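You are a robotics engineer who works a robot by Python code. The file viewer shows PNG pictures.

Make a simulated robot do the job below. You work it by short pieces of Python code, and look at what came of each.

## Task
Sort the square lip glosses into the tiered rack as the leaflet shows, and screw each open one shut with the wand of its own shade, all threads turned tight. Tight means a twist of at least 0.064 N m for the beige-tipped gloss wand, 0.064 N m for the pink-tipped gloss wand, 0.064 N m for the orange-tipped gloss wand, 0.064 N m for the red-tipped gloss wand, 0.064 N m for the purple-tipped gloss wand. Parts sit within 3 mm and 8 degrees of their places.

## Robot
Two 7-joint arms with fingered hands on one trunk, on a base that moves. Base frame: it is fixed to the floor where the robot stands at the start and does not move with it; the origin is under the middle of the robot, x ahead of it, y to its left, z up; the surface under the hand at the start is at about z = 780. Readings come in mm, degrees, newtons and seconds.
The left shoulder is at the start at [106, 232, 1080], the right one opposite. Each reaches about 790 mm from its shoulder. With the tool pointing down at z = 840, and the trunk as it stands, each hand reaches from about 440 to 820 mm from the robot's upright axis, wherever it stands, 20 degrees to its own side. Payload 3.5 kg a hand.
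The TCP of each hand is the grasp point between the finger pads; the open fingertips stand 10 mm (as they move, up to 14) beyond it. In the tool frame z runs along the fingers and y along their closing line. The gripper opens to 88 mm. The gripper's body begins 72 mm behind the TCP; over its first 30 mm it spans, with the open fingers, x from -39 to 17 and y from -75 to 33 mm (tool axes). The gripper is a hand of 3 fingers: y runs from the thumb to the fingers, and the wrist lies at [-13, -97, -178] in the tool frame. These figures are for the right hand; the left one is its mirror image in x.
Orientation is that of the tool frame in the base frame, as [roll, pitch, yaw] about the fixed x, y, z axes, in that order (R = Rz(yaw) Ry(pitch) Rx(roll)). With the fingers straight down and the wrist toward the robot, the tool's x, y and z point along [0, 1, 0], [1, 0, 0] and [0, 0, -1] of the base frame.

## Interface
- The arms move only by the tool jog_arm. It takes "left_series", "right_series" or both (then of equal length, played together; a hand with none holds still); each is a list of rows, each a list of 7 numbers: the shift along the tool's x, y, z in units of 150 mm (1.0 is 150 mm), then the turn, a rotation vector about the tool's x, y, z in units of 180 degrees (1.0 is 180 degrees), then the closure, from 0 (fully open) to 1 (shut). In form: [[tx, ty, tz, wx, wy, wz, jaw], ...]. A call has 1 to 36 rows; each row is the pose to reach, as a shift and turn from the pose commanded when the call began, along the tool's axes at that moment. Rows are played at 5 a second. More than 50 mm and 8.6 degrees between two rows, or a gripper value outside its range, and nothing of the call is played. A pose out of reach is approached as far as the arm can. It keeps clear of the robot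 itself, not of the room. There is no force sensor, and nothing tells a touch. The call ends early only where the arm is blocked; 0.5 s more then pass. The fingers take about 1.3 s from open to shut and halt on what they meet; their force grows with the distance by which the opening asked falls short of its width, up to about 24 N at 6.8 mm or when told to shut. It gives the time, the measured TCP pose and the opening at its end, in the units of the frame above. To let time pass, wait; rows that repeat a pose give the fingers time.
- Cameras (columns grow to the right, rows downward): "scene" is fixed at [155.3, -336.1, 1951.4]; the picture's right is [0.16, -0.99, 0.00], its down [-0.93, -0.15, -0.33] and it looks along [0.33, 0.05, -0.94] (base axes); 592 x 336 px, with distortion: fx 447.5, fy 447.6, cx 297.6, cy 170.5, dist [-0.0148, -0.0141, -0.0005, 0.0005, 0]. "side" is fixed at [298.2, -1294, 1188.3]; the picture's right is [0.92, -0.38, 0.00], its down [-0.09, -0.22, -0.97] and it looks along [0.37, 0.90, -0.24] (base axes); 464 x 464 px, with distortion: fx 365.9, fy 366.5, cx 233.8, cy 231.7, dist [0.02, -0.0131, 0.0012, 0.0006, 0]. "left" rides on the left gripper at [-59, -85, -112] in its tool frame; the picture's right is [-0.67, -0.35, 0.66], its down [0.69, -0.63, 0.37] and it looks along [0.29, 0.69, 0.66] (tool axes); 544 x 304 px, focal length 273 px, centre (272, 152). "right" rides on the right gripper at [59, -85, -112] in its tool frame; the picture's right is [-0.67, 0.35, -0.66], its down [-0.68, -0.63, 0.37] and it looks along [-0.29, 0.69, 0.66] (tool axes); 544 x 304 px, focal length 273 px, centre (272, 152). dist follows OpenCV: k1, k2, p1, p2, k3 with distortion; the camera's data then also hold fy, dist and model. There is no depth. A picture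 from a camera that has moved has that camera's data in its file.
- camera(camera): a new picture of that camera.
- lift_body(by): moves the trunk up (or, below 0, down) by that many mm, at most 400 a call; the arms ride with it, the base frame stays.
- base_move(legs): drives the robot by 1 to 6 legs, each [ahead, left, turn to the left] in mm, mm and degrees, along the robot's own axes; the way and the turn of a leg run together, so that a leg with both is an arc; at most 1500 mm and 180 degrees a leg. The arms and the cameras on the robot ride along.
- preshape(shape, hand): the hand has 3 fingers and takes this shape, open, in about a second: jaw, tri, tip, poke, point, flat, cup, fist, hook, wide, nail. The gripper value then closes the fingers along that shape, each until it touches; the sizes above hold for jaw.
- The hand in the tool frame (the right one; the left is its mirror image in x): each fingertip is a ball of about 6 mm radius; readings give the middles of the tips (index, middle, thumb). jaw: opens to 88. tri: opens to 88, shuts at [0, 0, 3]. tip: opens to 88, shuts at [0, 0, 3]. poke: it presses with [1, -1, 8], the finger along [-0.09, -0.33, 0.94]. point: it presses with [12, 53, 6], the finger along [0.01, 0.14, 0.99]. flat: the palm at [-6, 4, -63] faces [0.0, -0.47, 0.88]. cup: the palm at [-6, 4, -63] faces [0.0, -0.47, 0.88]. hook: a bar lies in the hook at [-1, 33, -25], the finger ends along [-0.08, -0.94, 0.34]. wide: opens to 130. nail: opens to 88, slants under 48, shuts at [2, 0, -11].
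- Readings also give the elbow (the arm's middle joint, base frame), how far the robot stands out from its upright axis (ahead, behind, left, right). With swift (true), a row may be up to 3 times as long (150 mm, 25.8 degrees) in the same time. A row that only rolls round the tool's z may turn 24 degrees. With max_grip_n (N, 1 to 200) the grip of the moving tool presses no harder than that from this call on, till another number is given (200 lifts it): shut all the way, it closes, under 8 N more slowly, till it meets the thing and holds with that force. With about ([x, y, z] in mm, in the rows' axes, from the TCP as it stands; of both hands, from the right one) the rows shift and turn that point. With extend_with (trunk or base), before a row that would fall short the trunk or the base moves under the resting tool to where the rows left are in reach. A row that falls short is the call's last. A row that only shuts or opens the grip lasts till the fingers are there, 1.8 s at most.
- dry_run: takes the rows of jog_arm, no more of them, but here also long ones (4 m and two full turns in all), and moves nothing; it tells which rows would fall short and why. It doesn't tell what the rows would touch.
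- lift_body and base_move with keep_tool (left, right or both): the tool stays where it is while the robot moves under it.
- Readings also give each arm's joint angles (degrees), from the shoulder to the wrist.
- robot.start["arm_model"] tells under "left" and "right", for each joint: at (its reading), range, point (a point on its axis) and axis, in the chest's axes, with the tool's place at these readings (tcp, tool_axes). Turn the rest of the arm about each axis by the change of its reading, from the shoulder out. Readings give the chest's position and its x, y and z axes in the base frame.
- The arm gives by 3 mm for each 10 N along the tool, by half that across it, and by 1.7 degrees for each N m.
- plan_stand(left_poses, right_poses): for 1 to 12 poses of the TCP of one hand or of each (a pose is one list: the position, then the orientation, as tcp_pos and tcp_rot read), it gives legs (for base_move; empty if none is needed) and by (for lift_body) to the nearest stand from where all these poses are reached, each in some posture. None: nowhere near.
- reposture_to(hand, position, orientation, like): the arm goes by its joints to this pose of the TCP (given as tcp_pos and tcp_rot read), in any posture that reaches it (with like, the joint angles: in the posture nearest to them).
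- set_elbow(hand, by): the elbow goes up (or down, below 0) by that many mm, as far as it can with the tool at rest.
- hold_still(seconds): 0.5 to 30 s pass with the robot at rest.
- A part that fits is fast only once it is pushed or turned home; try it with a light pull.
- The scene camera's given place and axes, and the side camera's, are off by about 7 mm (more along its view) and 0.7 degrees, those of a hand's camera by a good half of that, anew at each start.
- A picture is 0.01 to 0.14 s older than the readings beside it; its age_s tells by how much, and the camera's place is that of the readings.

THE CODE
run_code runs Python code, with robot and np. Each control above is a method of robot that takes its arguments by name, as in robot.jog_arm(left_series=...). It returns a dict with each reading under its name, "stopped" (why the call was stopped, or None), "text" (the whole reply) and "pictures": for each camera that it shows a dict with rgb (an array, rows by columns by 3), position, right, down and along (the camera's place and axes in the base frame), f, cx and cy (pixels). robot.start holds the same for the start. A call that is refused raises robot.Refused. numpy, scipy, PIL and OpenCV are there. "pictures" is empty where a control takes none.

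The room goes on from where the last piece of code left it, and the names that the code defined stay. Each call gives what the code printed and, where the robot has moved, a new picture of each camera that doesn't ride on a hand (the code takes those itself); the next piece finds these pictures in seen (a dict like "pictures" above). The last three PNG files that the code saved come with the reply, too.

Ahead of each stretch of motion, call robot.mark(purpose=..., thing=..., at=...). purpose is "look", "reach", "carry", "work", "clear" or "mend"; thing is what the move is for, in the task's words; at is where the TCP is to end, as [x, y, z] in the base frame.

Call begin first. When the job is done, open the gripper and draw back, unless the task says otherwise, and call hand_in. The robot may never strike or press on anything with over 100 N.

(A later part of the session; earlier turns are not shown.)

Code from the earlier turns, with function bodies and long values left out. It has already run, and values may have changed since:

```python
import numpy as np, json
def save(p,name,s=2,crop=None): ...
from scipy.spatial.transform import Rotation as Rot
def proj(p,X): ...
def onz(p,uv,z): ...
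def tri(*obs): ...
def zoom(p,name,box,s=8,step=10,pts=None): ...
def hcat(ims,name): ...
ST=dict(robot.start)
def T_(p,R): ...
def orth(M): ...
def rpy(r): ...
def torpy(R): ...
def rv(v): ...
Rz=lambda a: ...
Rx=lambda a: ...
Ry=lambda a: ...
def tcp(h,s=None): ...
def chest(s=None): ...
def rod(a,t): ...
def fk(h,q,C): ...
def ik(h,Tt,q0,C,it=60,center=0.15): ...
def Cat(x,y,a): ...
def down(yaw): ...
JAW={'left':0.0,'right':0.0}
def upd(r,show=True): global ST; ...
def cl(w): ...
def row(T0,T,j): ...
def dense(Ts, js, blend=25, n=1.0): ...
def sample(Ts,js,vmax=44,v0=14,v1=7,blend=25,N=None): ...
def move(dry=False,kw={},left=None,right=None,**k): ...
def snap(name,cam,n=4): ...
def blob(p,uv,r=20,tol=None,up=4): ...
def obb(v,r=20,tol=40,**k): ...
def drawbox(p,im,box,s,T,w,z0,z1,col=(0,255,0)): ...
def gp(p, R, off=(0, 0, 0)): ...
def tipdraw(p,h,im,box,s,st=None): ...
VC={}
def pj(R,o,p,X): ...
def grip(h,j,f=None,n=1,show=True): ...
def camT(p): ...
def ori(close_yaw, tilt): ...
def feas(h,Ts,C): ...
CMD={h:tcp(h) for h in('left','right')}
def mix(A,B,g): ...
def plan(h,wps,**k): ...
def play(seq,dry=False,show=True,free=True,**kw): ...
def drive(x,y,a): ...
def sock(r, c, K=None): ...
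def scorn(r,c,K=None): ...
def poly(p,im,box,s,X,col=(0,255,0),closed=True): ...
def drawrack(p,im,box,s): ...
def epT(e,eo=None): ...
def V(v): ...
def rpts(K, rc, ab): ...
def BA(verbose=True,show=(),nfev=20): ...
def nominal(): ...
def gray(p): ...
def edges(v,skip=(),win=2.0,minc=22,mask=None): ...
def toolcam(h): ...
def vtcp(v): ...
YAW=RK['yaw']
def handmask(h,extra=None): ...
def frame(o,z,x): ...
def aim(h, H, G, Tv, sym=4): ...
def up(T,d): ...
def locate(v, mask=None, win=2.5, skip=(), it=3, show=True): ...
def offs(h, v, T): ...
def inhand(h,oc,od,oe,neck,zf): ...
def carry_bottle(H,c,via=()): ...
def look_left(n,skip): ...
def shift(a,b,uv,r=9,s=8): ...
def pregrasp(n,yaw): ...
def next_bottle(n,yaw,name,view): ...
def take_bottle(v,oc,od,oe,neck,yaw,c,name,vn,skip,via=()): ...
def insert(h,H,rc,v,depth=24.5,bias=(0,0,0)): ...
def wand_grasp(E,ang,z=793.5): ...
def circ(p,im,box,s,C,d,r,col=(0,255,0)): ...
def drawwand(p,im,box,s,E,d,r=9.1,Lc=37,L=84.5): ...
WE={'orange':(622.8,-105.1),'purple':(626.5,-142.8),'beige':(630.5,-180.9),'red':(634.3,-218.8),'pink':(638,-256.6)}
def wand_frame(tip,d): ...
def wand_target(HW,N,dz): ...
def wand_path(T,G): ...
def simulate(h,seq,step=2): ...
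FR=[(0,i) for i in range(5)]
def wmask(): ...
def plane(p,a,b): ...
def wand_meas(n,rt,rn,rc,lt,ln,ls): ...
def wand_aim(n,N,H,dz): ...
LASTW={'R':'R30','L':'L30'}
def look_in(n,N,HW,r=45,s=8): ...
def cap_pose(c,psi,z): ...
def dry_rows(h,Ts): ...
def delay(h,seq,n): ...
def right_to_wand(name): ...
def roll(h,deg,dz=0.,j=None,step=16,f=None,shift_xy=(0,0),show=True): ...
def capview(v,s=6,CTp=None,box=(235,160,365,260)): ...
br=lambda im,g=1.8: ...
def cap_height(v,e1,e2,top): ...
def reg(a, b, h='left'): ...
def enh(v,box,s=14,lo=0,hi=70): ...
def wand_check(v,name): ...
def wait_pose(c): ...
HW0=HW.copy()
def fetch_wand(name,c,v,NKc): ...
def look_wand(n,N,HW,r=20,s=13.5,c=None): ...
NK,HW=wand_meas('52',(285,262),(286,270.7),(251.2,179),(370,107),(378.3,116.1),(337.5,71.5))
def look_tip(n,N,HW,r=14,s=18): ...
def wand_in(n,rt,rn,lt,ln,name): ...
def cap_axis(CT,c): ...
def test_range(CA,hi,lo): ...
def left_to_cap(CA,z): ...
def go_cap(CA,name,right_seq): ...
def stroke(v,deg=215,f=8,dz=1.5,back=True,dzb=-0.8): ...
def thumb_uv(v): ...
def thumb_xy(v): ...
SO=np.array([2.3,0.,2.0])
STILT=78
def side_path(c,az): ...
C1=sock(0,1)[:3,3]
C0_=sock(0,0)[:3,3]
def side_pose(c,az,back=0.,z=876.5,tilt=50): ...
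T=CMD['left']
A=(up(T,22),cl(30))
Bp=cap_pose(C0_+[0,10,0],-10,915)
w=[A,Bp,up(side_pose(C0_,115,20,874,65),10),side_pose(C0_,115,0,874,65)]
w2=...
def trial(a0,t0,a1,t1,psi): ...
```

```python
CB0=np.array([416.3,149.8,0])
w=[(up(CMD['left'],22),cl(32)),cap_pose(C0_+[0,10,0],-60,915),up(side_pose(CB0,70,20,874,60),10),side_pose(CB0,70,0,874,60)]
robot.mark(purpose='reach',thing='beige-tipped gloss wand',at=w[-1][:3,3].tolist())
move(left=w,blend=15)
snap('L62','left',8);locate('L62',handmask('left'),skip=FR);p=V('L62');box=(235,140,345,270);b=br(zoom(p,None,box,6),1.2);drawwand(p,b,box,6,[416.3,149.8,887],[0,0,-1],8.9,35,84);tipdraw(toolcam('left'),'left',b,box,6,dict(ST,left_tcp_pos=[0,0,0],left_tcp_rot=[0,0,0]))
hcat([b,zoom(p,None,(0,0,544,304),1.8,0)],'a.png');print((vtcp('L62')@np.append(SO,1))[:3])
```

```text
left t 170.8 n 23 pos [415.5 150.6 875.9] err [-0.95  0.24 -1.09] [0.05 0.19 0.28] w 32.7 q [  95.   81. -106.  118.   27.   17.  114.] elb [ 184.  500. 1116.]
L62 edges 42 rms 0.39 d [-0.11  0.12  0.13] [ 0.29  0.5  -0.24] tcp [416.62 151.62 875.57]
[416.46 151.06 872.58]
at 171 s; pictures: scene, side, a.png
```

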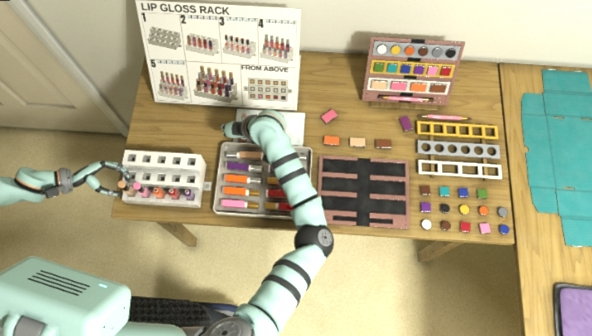

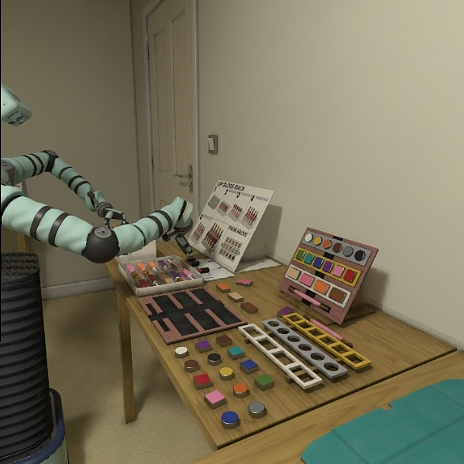

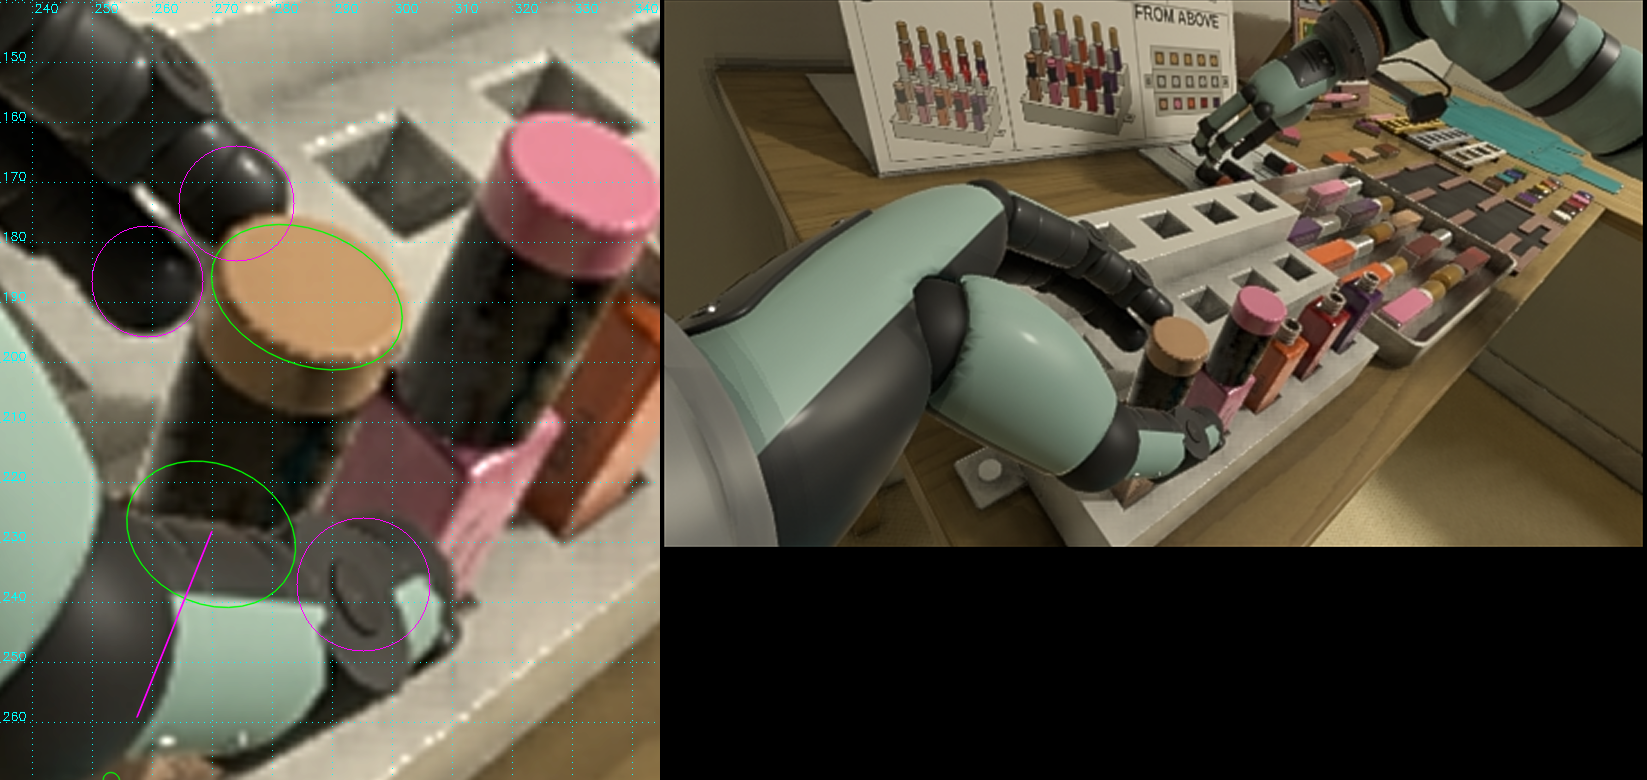

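```python
def yawturn(h,deg,off=SO,step=6):
    T=CMD[h];c=(T@np.append(off,1))[:3];n=int(np.ceil(abs(deg)/step))
    seq=[(T_(c+Rz(deg*k/n)@(T[:3,3]-c),Rz(deg*k/n)@T[:3,:3]),JAW[h]) for k in range(1,n+1)]
    play({h:seq},free=False);print(ST[h+'_fingertips'])
robot.mark(purpose='work',thing='beige-tipped gloss wand',at=CMD['left'][:3,3].tolist())
grip('left',1.0,200);snap('L63','left',8);print(reg('L62','L63'))
yawturn('left',-20);snap('L64','left',8)
yawturn('left',-20);snap('L65','left',8)
grip('left',cl(32));snap('L66','left',8);print(reg('L65','L66'))
box=(245,155,325,255);hcat([br(zoom(V(v),None,box,5.5),1.2) for v in('L63','L64','L65','L66')],'a.png')
```

```text
left w 14.9 [[-4.8, 11.0, 3.2], [8.8, 10.2, 2.9], [-0.5, -18.1, 3.0]] [415.5 150.6 875.9] None
(array([-0.01,  0.01,  0.01, -0.04,  0.01,  0.07]), 358, 0.0254036095226553)
left t 173.4 n 4 pos [418.  150.4 875. ] err [ 1.61  0.06 -1.72] [0.17 0.07 0.01] w 9.9 q [ 105.   71. -118.  102.    5.   46.  116.] elb [ 230.  461. 1131.]
[[-6.2, 8.5, 2.3], [8.6, 8.8, 2.0], [-2.0, -15.1, 1.5]]
left t 174.6 n 4 pos [419.2 149.4 876.9] err [ 2.66 -0.79  0.18] [ 0.26 -0.19  0.3 ] w 9.2 q [ 106.   60. -118.   85.  -11.   73.  110.] elb [ 275.  421. 1124.]
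[[-3.9, 8.9, 2.4], [8.6, 8.8, 2.0], [-2.2, -15.0, 3.0]]
left w 33.2 [[-5.3, 22.3, 2.9], [9.6, 20.4, 2.7], [-0.5, -23.1, 2.1]] [416.3 150.7 875.3] None
(array([ 0.3 , -0.03,  0.14, -0.63, -1.15,  1.11]), 376, 0.09430185928796675)
at 176 s; pictures: scene, side, a.png
```

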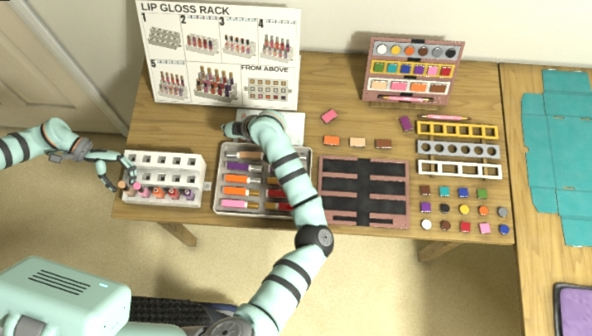

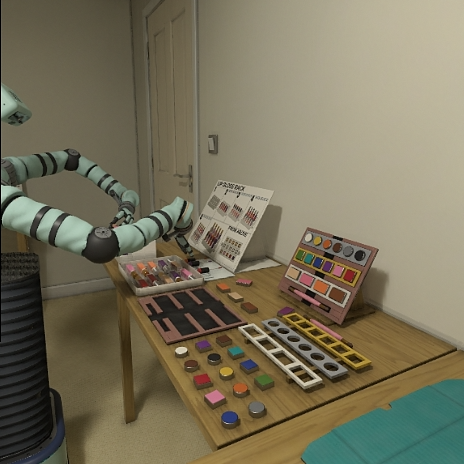

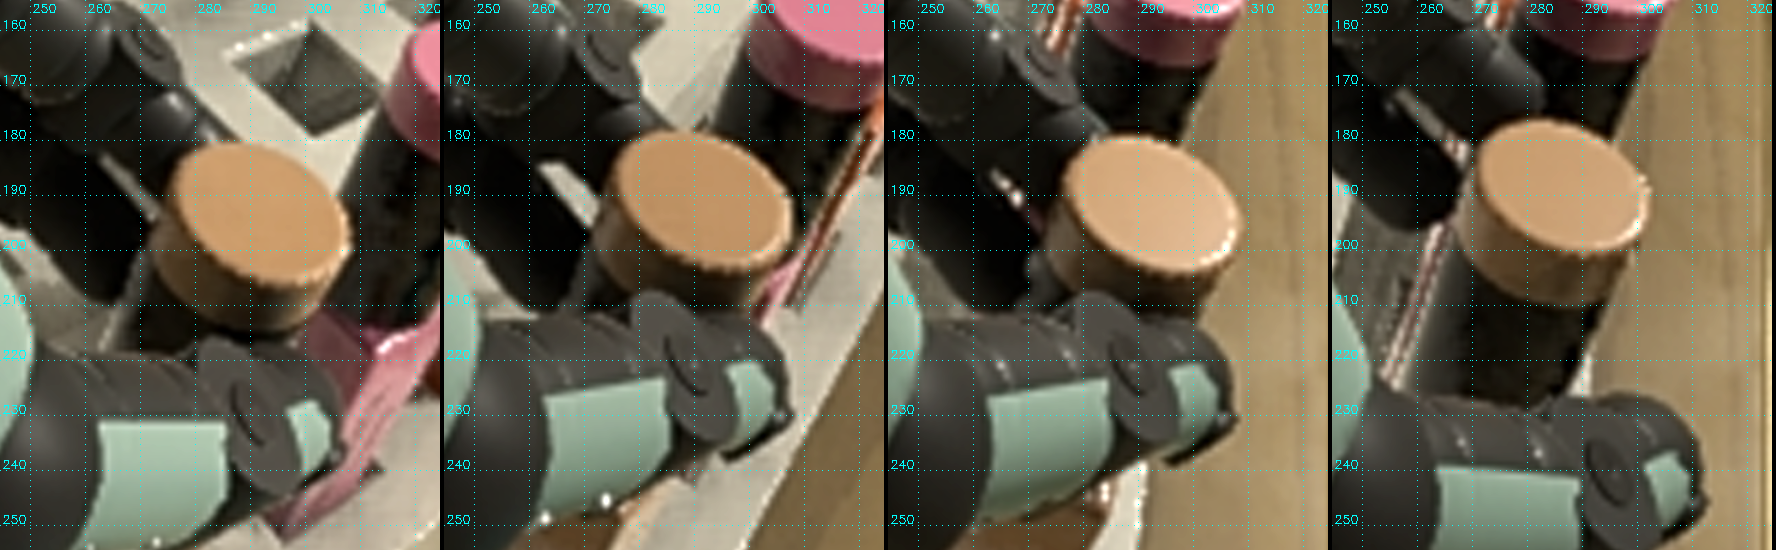

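```python
CP=np.array([419.2,109.8,0])
def tighten(c,name,v,pre,az=90,tilt=50,deg=40):
    S=side_pose(c,az,0,876.5,tilt)
    w=pre+[(up(side_pose(c,az,10,876.5,tilt),22),cl(31)),S]
    r=move(left=w,blend=12,dry=True)
    if 'every row' not in r['text']: return False
    robot.mark(purpose='reach',thing=name+'-tipped gloss wand',at=S[:3,3].tolist())
    move(left=w,blend=12)
    snap(v+'a','left',6);locate(v+'a',handmask('left'),skip=FR);e=(vtcp(v+'a')@np.append(SO,1))[:3]-[c[0],c[1],876.5];print('off centre',e)
    if np.abs(e).max()>3.5: save(V(v+'a'),'a.png');return False
    robot.mark(purpose='work',thing=name+'-tipped gloss wand',at=S[:3,3].tolist())
    grip('left',1.0,200);snap(v+'b','left',6)
    yawturn('left',-deg);snap(v+'c','left',8)
    grip('left',cl(31));snap(v+'d','left',8);x=reg(v+'c',v+'d');ax=CMD['left'][:3,:3].T@[0,0,-1.];print(x,'twist',x[0][:3]@ax/1.7)
    box=(245,155,325,255);hcat([br(zoom(V(v+k),None,box,5,0),1.2) for k in 'abcd'],'a.png');return True
T=CMD['left']
tighten(CP,'pink','L67',[up(T@T_([0,0,-8],np.eye(3)),24)])
```

```text
12 rows; every row is in reach
left fingertips at the last pose, as now bent (base frame): [[441.0, 107.0, 881.0], [440.0, 115.0, 870.0], [396.0, 106.0, 879.0]]
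left t 178.9 n 12 pos [419.2 110.  880.6] err [0.   0.15 1.05] [-0.11  0.05 -0.05] w 32.8 q [ 90.  77. -92. 134.  22. -36. 153.] elb [ 203.  487. 1098.]
L67a edges 40 rms 0.48 d [ 0.09 -0.    0.01] [ 0.1  -0.28  0.04] tcp [420.08 109.42 880.31]
off centre [ 0.88 -0.44  0.76]
left w 14.1 [[-4.9, 8.6, 3.9], [8.6, 13.1, 3.9], [-0.1, -17.6, 1.5]] [419.5 110.1 880.1] None
left t 182.2 n 7 pos [417.9 107.7 880.5] err [-1.33 -2.18  0.69] [-0.03 -0.08 -0.28] w 8.7 q [ 113.   67. -119.  108.    6.   30.  123.] elb [ 246.  439. 1154.]
[[-4.5, 0.5, 1.1], [9.0, 11.0, 3.2], [-0.2, -5.8, -0.1]]
left w 31.9 [[-5.6, 22.0, 2.9], [9.5, 21.2, 2.7], [0.4, -23.0, 2.3]] [418.6 110.7 878.8] None
(array([-0.04, -0.03, -0.27,  2.76, -0.49, -1.83]), 400, 0.09819435107065999) twist -0.12026018026627709
at 184 s; pictures: scene, side, a.png
```

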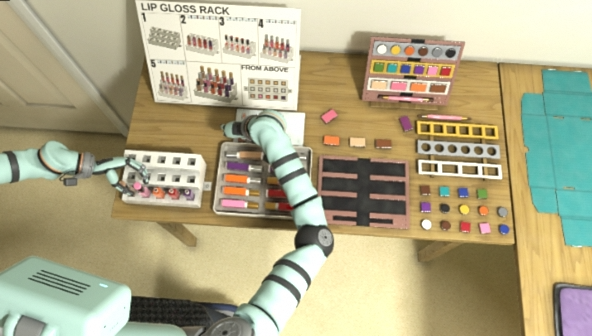

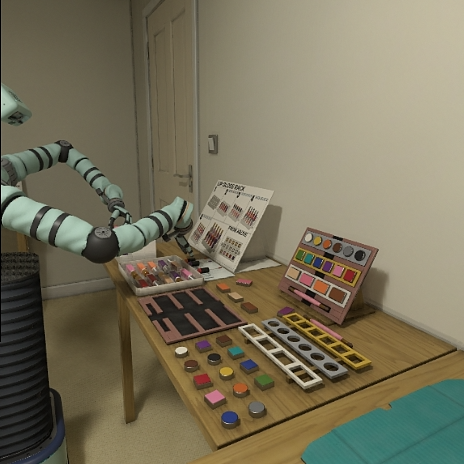

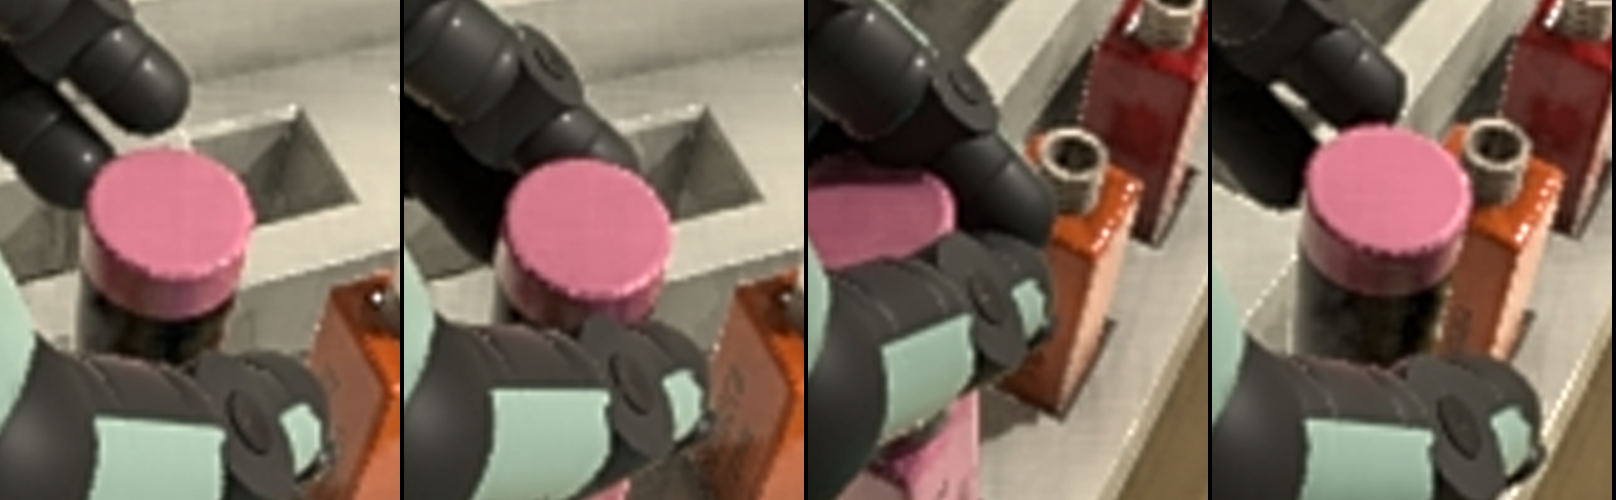

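```python
SO=np.array([2.3,0.,4.0])
def tighten(c,name,v,pre,az=90,tilt=58,deg=36,f=20,direct=False):
    S=side_pose(c,az,0,876.5,tilt)
    w=pre+([S] if direct else [(up(side_pose(c,az,10,876.5,tilt),22),cl(31)),S])
    r=move(left=w+[side_pose(c,az-deg,0,876.5,tilt)],blend=12,dry=True)
    if 'every row' not in r['text']: return False
    robot.mark(purpose='reach',thing=name+'-tipped gloss wand',at=S[:3,3].tolist())
    move(left=w,blend=12)
    snap(v+'a','left',6);locate(v+'a',handmask('left'),skip=FR);e=(vtcp(v+'a')@np.append(SO,1))[:3]-[c[0],c[1],876.5];print('off centre',e)
    if np.abs(e).max()>3.5: save(V(v+'a'),'a.png');return False
    robot.mark(purpose='work',thing=name+'-tipped gloss wand',at=S[:3,3].tolist())
    if np.linalg.norm(e[:2])>1.3:
        play({'left':[(up(CMD['left'],[-e[0],-e[1],0]),cl(26))]},free=False)
    grip('left',1.0,f);snap(v+'b','left',6)
    yawturn('left',-deg,SO);snap(v+'c','left',8)
    grip('left',cl(31));snap(v+'d','left',8);x=reg(v+'c',v+'d');ax=CMD['left'][:3,:3].T@[0,0,-1.];print(x,'twist',x[0][:3]@ax/1.7)
    box=(245,155,325,255);hcat([br(zoom(V(v+k),None,box,5,0),1.2) for k in 'abcd'],'a.png');return True
tighten(CP,'pink','L68',[side_pose(CP,70,0,876.5,54)],direct=True)
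```

```text
13 rows; every row is in reach
left fingertips at the last pose, as now bent (base frame): [[435.0, 97.0, 882.0], [439.0, 103.0, 871.0], [400.0, 122.0, 879.0]]
left t 185.9 n 9 pos [418.9 111.6 881. ] err [-0.1  -0.36  0.43] [-0.01  0.11 -0.14] w 31.6 q [ 68.  77. -71. 133.  21. -30. 145.] elb [ 176.  507. 1045.]
L68a edges 39 rms 0.47 d [-0.03  0.06  0.07] [ 0.24  0.23 -0.24] tcp [420.62 111.67 879.18]
off centre [ 1.6  -0.3  -1.39]
left t 186.6 n 1 pos [417.3 111.7 880. ] err [-0.07 -0.47 -0.68] [-0.01  0.08 -0.11] w 28.0 q [ 68.  77. -71. 133.  21. -30. 145.] elb [ 173.  504. 1040.]
left w 20.6 [[-5.1, 17.8, 2.7], [8.5, 11.8, 3.5], [0.3, -18.5, 2.5]] [417.3 111.7 880. ] None
left t 189.1 n 6 pos [419.5 112.5 879.3] err [ 0.82  0.63 -1.38] [0.27 0.06 0.23] w 13.9 q [ 105.   70. -113.  108.   10.   31.  123.] elb [ 239.  457. 1135.]
[[-4.8, 9.7, 1.3], [8.2, 9.1, 3.5], [-1.3, -12.3, 1.6]]
left w 29.8 [[-5.0, 22.1, 4.0], [9.6, 21.7, 3.5], [-0.3, -22.5, 3.3]] [417.9 111.  879.8] None
(array([ 0.15, -0.07, -0.06, -0.19, -0.2 ,  1.04]), 385, 0.06051972602190148) twist 0.05569354129542489
at 190 s; pictures: scene, side, a.png
```

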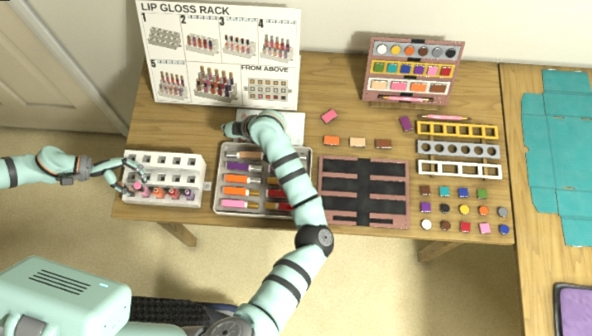

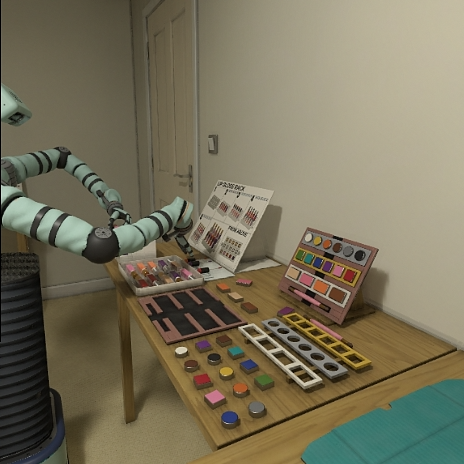

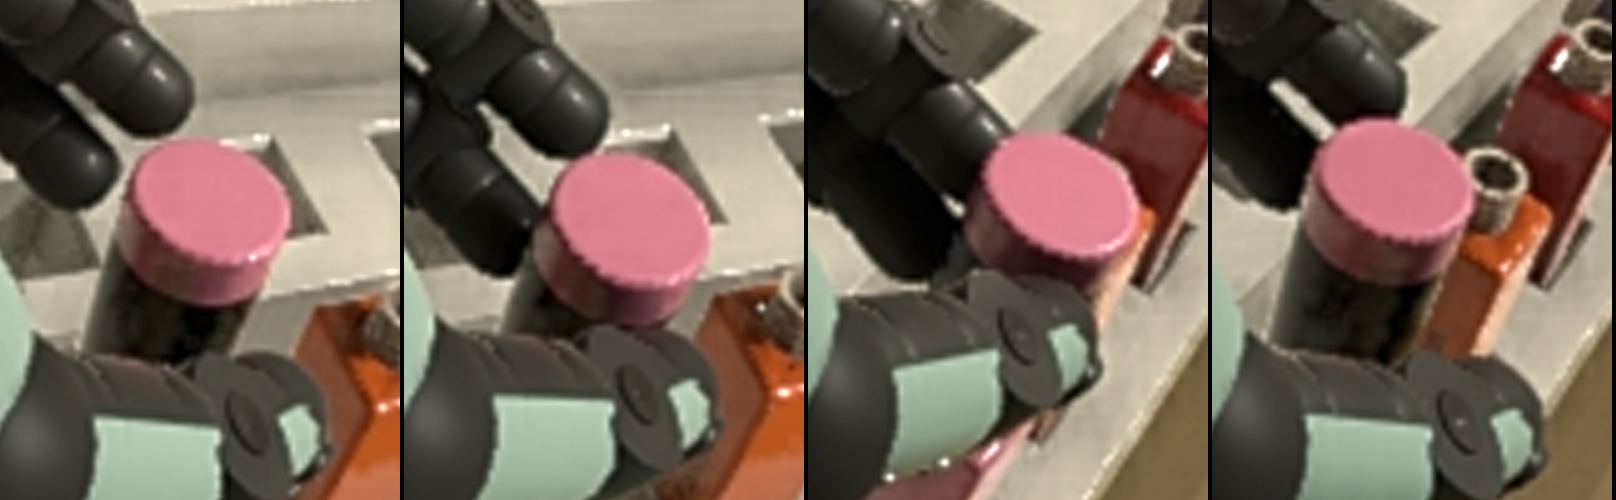

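```python
SO=np.array([2.3,0.,3.6])
def tighten(c,name,v,pre,az=96,tilt=60,deg=42,f=200,direct=False,z=875.5):
    S=side_pose(c,az,0,z,tilt)
    w=pre+([S] if direct else [(up(side_pose(c,az,10,z,tilt),22),cl(30)),S])
    r=move(left=w+[side_pose(c,az-deg,0,z,tilt)],blend=12,dry=True)
    if 'every row' not in r['text']: return False
    robot.mark(purpose='reach',thing=name+'-tipped gloss wand',at=S[:3,3].tolist())
    move(left=w,blend=12)
    snap(v+'a','left',6);locate(v+'a',handmask('left'),skip=FR);e=(vtcp(v+'a')@np.append(SO,1))[:3]-[c[0],c[1],z];print('off centre',e)
    if np.abs(e).max()>3.5: save(V(v+'a'),'a.png');return False
    robot.mark(purpose='work',thing=name+'-tipped gloss wand',at=S[:3,3].tolist())
    if np.linalg.norm(e[:2])>1.3:
        play({'left':[(up(CMD['left'],[-e[0],-e[1],0]),JAW['left'])]},free=False)
    grip('left',1.0,f,n=3);snap(v+'b','left',6)
    yawturn('left',-deg,SO);snap(v+'c','left',8)
    grip('left',cl(31));snap(v+'d','left',8);x=reg(v+'c',v+'d');ax=CMD['left'][:3,:3].T@[0,0,-1.];print(x,'twist',x[0][:3]@ax/1.7)
    box=(245,155,325,255);hcat([br(zoom(V(v+k),None,box,5,0),1.2) for k in 'abcd'],'a.png');return True
tighten(CP,'pink','L69',[side_pose(CP,75,0,876,59)],direct=True)
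```

```text
14 rows; every row is in reach
left fingertips at the last pose, as now bent (base frame): [[435.0, 96.0, 881.0], [439.0, 101.0, 869.0], [399.0, 121.0, 877.0]]
left t 192.7 n 9 pos [419.3 111.8 877.7] err [ 0.48  0.07 -1.59] [0.07 0.17 0.07] w 29.8 q [ 56.  73. -59. 136.  23. -41. 146.] elb [ 163.  506. 1000.]
L69a edges 39 rms 0.5 d [ 0.04 -0.01  0.06] [-0.   -0.06 -0.05] tcp [419.64 111.77 878.49]
off centre [ 0.82  0.04 -0.8 ]
left w 10.6 [[-4.2, 10.1, 3.1], [8.2, 10.7, 3.1], [-0.6, -12.8, 2.0]] [419.6 111.7 877.8] None
left t 196.2 n 7 pos [420.5 111.3 879.2] err [ 0.17 -0.21  0.31] [ 0.55 -0.19  0.25] w 9.7 q [ 104.   69. -113.  106.   12.   33.  120.] elb [ 240.  452. 1130.]
[[-5.3, 9.9, 3.6], [9.3, 10.2, 1.5], [-1.7, -14.0, 2.9]]
left w 33.5 [[-5.3, 20.8, 2.7], [10.1, 21.4, 4.0], [1.1, -25.6, 1.4]] [418.8 111.  878.2] None
(array([ 0.36, -0.2 , -0.04, -0.31, -1.14,  0.17]), 377, 0.05853494925113267) twist 0.17056602018865066
at 198 s; pictures: scene, side, a.png
```

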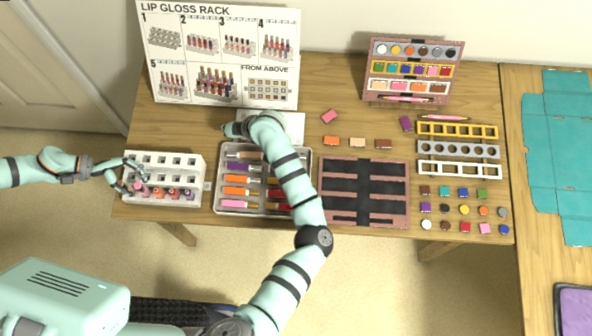

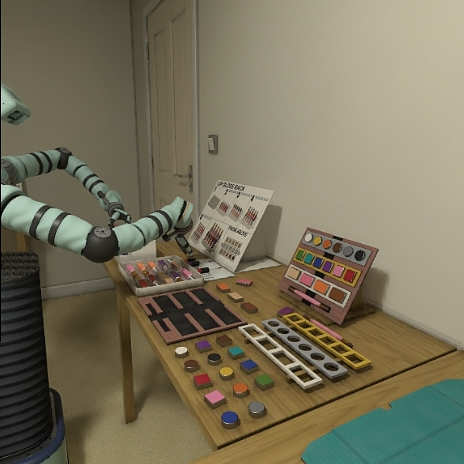

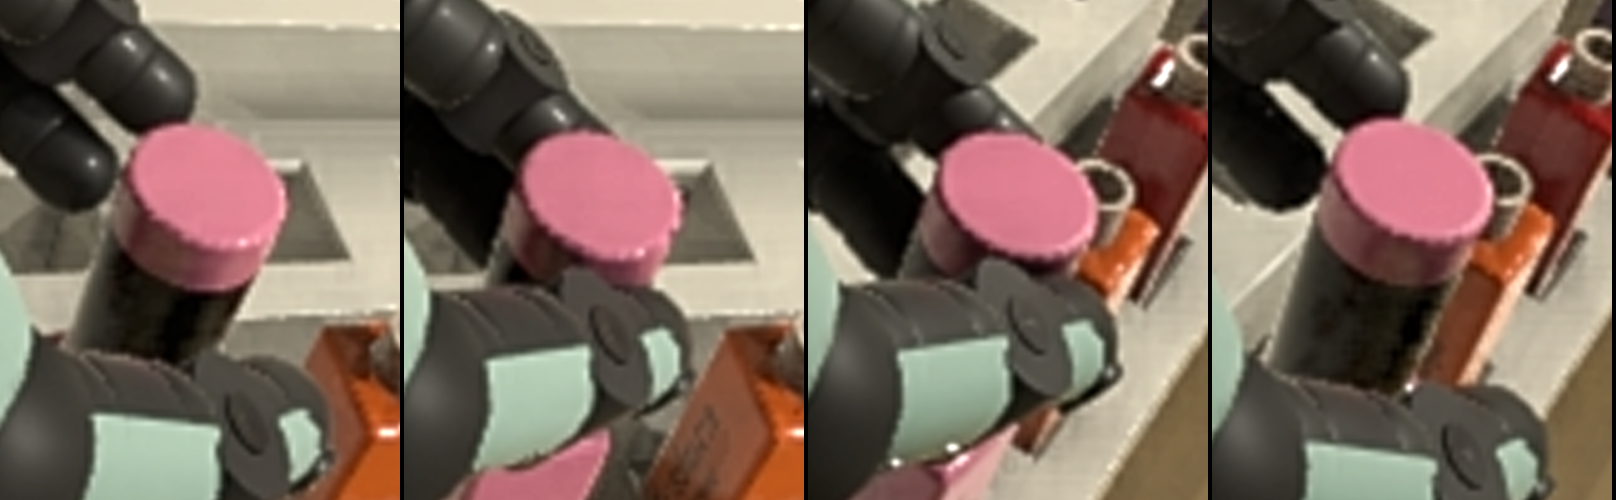

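```python
hcat([wand_check('R70','orange'),zoom(V('L50'),None,(315,5,365,115),8)],'a.png')
```

```text
at 198 s; pictures: a.png
```

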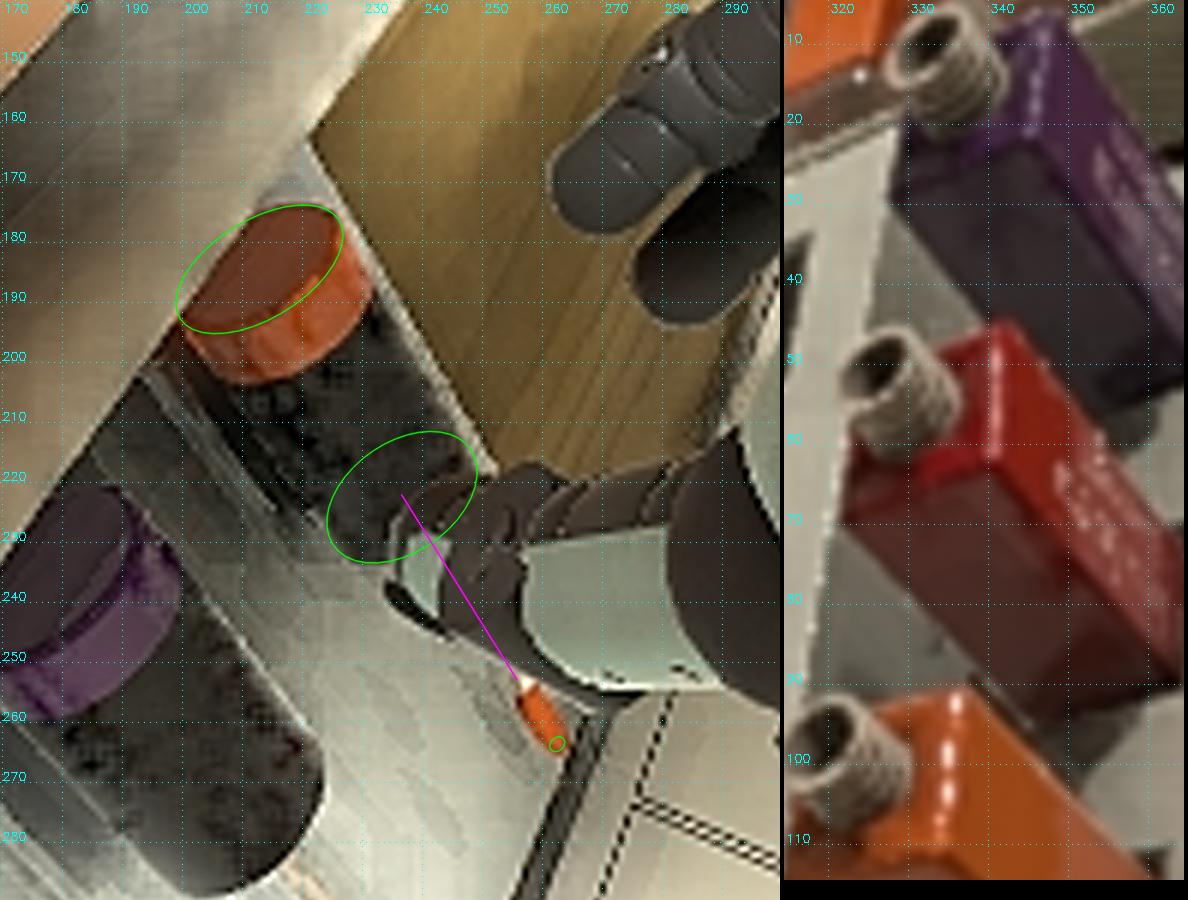

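```python
NECK={c:onz(V('L50'),u,859.3) for c,u in{2:(319,97.3),3:(326,50.3),4:(332.5,9.8)}.items()};print(NECK,[sock(0,c)[:2,3] for c in(2,3,4)])
def wait_pose(c): return side_pose(sock(0,c-1)[:3,3],62,24,900,52)
HW0=mix(HW0,HW,.5)
def fetch_wand(name,c,v,NKc):
    G=offs('right',v,wand_grasp(WE[name],5.5,793.2))
    robot.mark(purpose='reach',thing=name+'-tipped gloss wand',at=G[:3,3].tolist())
    T=CMD['left']
    play({'right':plan('right',[up(G,14),up(G,-1.5)],blend=5,vmax=20),'left':plan('left',[up(T@T_([0,0,-6],np.eye(3)),20),wait_pose(c)],blend=8,vmax=30)})
    grip('right',1.0,6)
    assert 7<ST['right_grip_width']<19
    snap(v+'g','right')
    G=wand_target(HW0,NKc,10);w=wand_path(CMD['right'],G)
    robot.mark(purpose='carry',thing=name+'-tipped gloss wand',at=up(G,-60)[:3,3].tolist())
    move(right=w)
NK=NECK[2]
fetch_wand('orange',2,'R70',NK)
look_wand('71',NK,HW0,c=2);save(V('L71'),'l.png',1.3)
```

```text
{2: array([422.8 ,  71.17, 859.3 ]), 3: array([427.66,  30.01, 859.3 ]), 4: array([431.94, -10.26, 859.3 ])} [array([423.24,  69.56]), array([427.09,  29.7 ]), array([430.93, -10.17])]
right t 199.1 n 5 pos [ 637.8 -101.4  795.1] err [ 0.54  0.18 -0.14] [ 0.21  0.1  -0.09] w 29.4 q [ 63.  42. -33.  72. 101. -73. -53.] elb [ 329. -348.  936.]
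left t 199.1 n 5 pos [426.3 128.4 919.3] err [-0.96  0.21  0.5 ] [ 0.18 -0.08  0.03] w 31.5 q [ 117.   75. -120.  115.   12.   20.  130.] elb [ 210.  462. 1174.]
right w 17.3 [[4.8, 21.0, 3.9], [-9.1, 11.7, 3.6], [0.1, -16.0, 2.7]] [ 637.5 -101.5  795.3] None
right t 204.3 n 20 pos [423.8  67.  938.9] err [ 0.24 -0.01 -1.05] [-0.27  0.04 -0.15] w 17.3 q [ 55.  41. -38. 131.  54. -74. 125.] elb [ 302. -361.  902.]
L71 edges 10 rms 0.44 d [-0.09  0.23  0.01] [ 0.48  0.3  -0.11] tcp [428.25 128.   918.6 ]
[[5.0, 15.7, 2.7], [-9.0, 11.8, 2.9], [-0.1, -13.2, 1.1]]
at 204 s; pictures: scene, side, a.png, l.png
```

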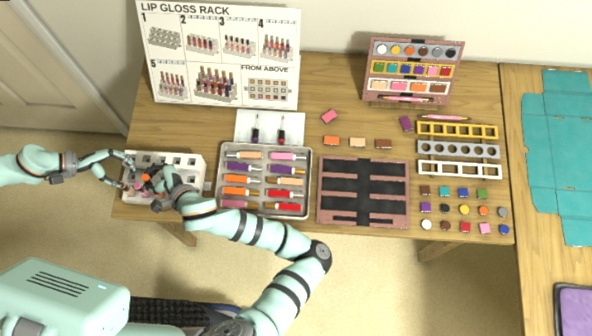

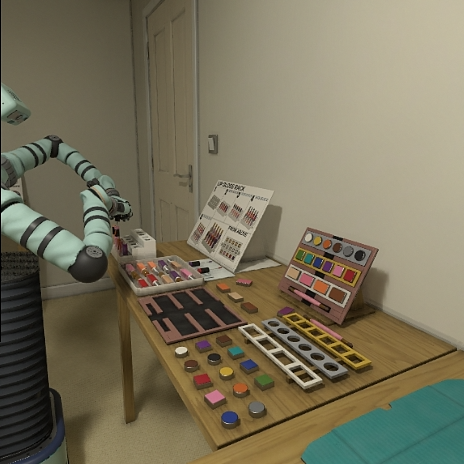

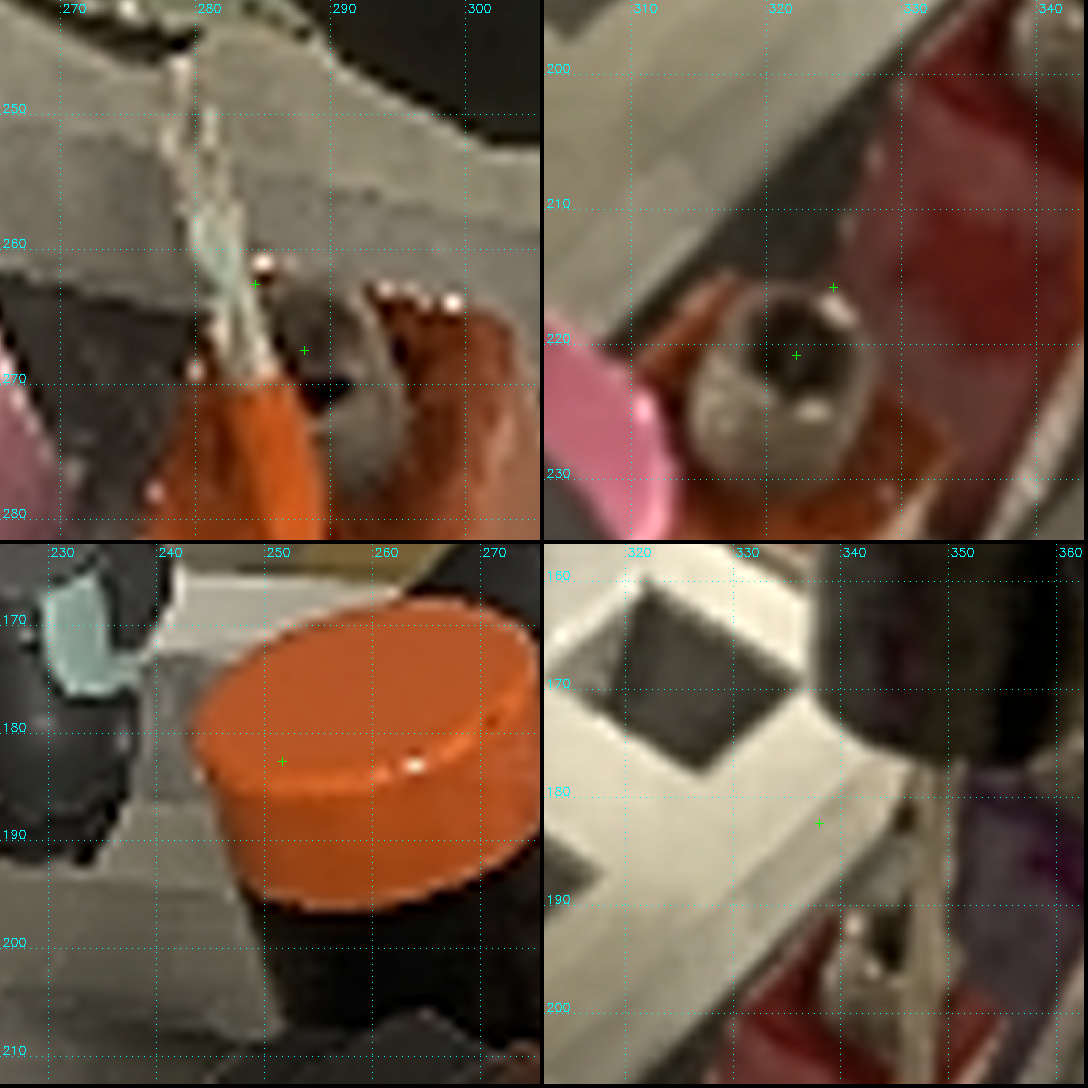

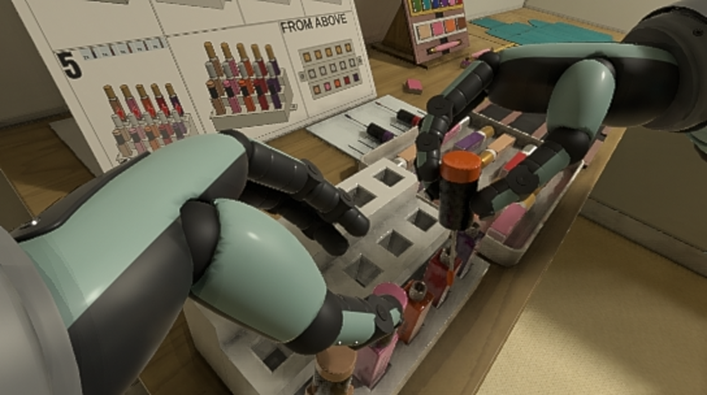

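```python
hcat([br(zoom(V('R71'),None,(235,155,310,295),7),1.3),br(zoom(V('L71'),None,(310,105,385,245),7),1.3)],'a.png')
```

```text
at 204 s; pictures: a.png
```

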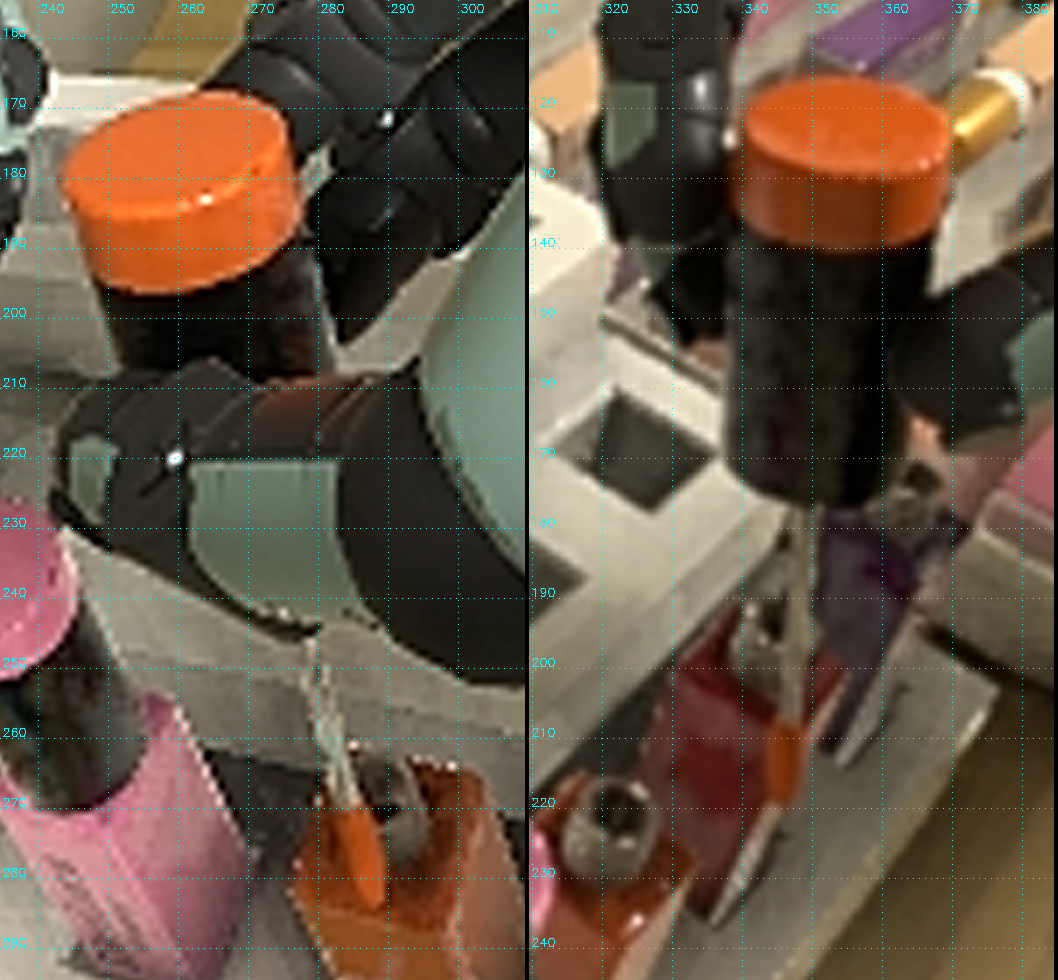

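```python
NK,HW=wand_meas('71',(287.8,284.5),(287.3,267.8),(259.7,176.3),(345.3,220.3),(322.3,220),(354.5,122.3))
G=wand_aim('71',NK,HW,6);print(G[:3,3]-CMD['right'][:3,3],G[:3,:3],np.degrees(Rot.from_matrix(G[:3,:3]@CMD['right'][:3,:3].T).as_rotvec()))
r=move(right=[G,up(G,-56)],dry=True)
```

```text
neck [422.51  71.29 860.19] [0.5, 0.5] tip-neck [-14.16  -8.19   8.03] [0.4, 0.4] dir [-12.4   -4.09] tip in hand [-61.84 -12.68  33.69] top px [[260.99 179.44]] top in hand [10.61  3.57 -5.58]
[-1.36  3.07 -0.42] [[-0.21  0.98  0.01]
 [ 0.46  0.09  0.88]
 [ 0.86  0.19 -0.47]] [  4.16 -12.5    0.31]
6 rows; every row is in reach
right fingertips at the last pose, as now bent (base frame): [[436.0, 76.0, 888.0], [435.0, 69.0, 875.0], [408.0, 70.0, 879.0]]
at 204 s; pictures: scene, side
```

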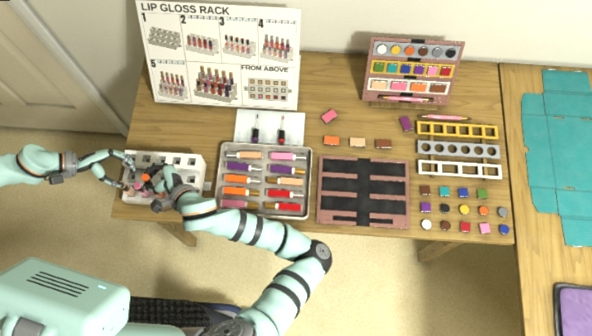

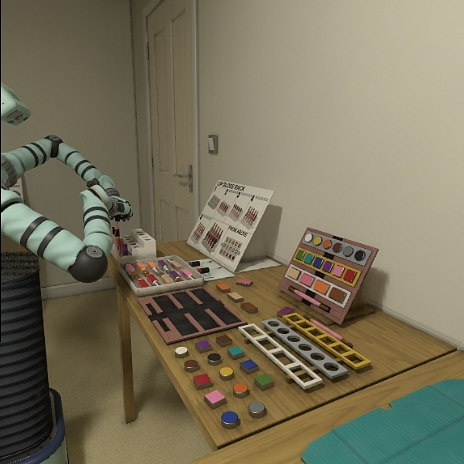

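```python
G=wand_aim('71',NK,HW,5)
move(right=[G],kw=dict(free=False))
def look_tip(n,N,HW,r=16,s=16):
    snap('R'+n,'right');snap('L'+n,'left')
    VC['R'+n]=VC.get(LASTW['R'],np.zeros(6)).copy();VC['L'+n]=VC.get(LASTW['L'],np.zeros(6)).copy()
    T=vtcp('R'+n)@HW;ims=[]
    for v in('R'+n,'L'+n):
        p=V(v);cc=proj(p,np.array(N)+[0,0,5])[0];box=(cc[0]-r,cc[1]-r,cc[0]+r,cc[1]+r);ims.append(br(zoom(p,None,box,s,pts=proj(p,[T[:3,3],N])),1.4))
    hcat(ims,'a.png');print(ST['right_fingertips'])
look_tip('72',NK,HW);print(shift('R71','R72',(260,180),17,8))
```

```text
right t 206.3 n 4 pos [422.2  69.6 937.5] err [-0.06 -0.48 -0.77] [-0.07  0.16  0.19] w 17.3 q [ 47.  38. -39. 132.  36. -63. 116.] elb [ 279. -357.  870.]
[[5.0, 15.7, 2.7], [-9.0, 11.8, 2.9], [-0.1, -13.2, 1.1]]
(array([0, 0]), 0.78)
at 206 s; pictures: scene, side, a.png
```

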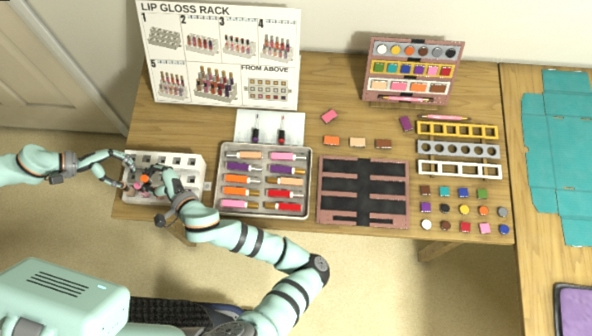

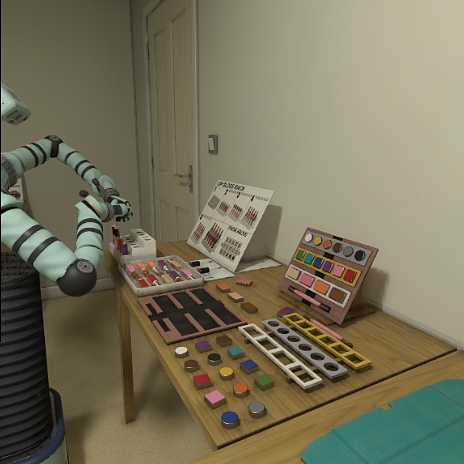

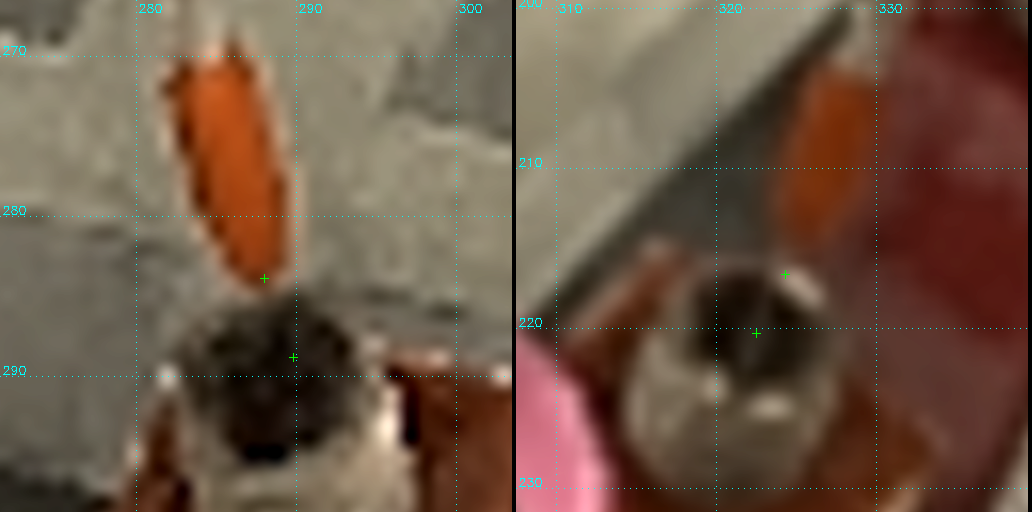

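```python
def wand_in(n,rt,rn,lt,ln,name,cap=(252,188)):
    R,L=V('R'+n),V('L'+n);N,_=tri((R,rn),(L,ln));Tp,_=tri((R,rt),(L,lt));d=Tp-N;print('tip-neck',d,N)
    G=up(CMD['right'],[-d[0],-d[1]-.3,-(d[2]-2)])
    move(right=[G,up(G,-18)],vmax=7,v0=2,v1=4,blend=1,kw=dict(free=False))
    snap('R'+n+'b','right');sh=shift('R'+n,'R'+n+'b',cap,17,8);print('cap shift',sh)
    if np.abs(sh[0]).max()>2:
        look_in(n+'c',N,HW);return N
    move(right=[up(CMD['right'],[0,-.5,-34.5])],vmax=10,v0=4,v1=2,kw=dict(free=False))
    snap('R'+n+'c','right');print('cap shift',shift('R'+n,'R'+n+'c',cap,17,8))
    robot.mark(purpose='clear',thing=name+'-tipped gloss wand',at=up(CMD['right'],[0,-60,60])[:3,3].tolist())
    grip('right',cl(33))
    look_in(n+'d',N,HW,r=40,s=7);return N
NK=wand_in('72',(287.8,284.6),(288.6,290.2),(325.2,215.5),(322.3,220),'orange',(260,181))
```

```text
tip-neck [-0.41 -0.69  6.11] [422.08  71.63 860.27]
right t 207.3 n 4 pos [423.9  67.9 916.1] err [ 1.23 -2.57 -0.06] [-0.07  0.16  0.19] w 17.3 q [ 44.  38. -40. 131.  33. -59. 114.] elb [ 261. -360.  860.]
cap shift (array([0, 0]), 0.86)
right t 208.7 n 5 pos [422.8  68.2 881.3] err [ 0.13 -1.77 -0.36] [-0.07  0.16  0.19] w 17.3 q [ 40.  37. -42. 128.  27. -52. 110.] elb [ 243. -364.  846.]
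cap shift (array([0, 0]), 0.81)
right w 32.3 [[5.5, 22.6, 3.1], [-9.0, 21.5, 4.1], [-1.3, -23.2, 1.7]] [422.7  68.2 881.4] None
tip-neck [  1.21  -2.22 -50.47] [[5.5, 22.6, 3.1], [-9.0, 21.5, 4.1], [-1.3, -23.2, 1.7]]
at 210 s; pictures: scene, side, a.png
```

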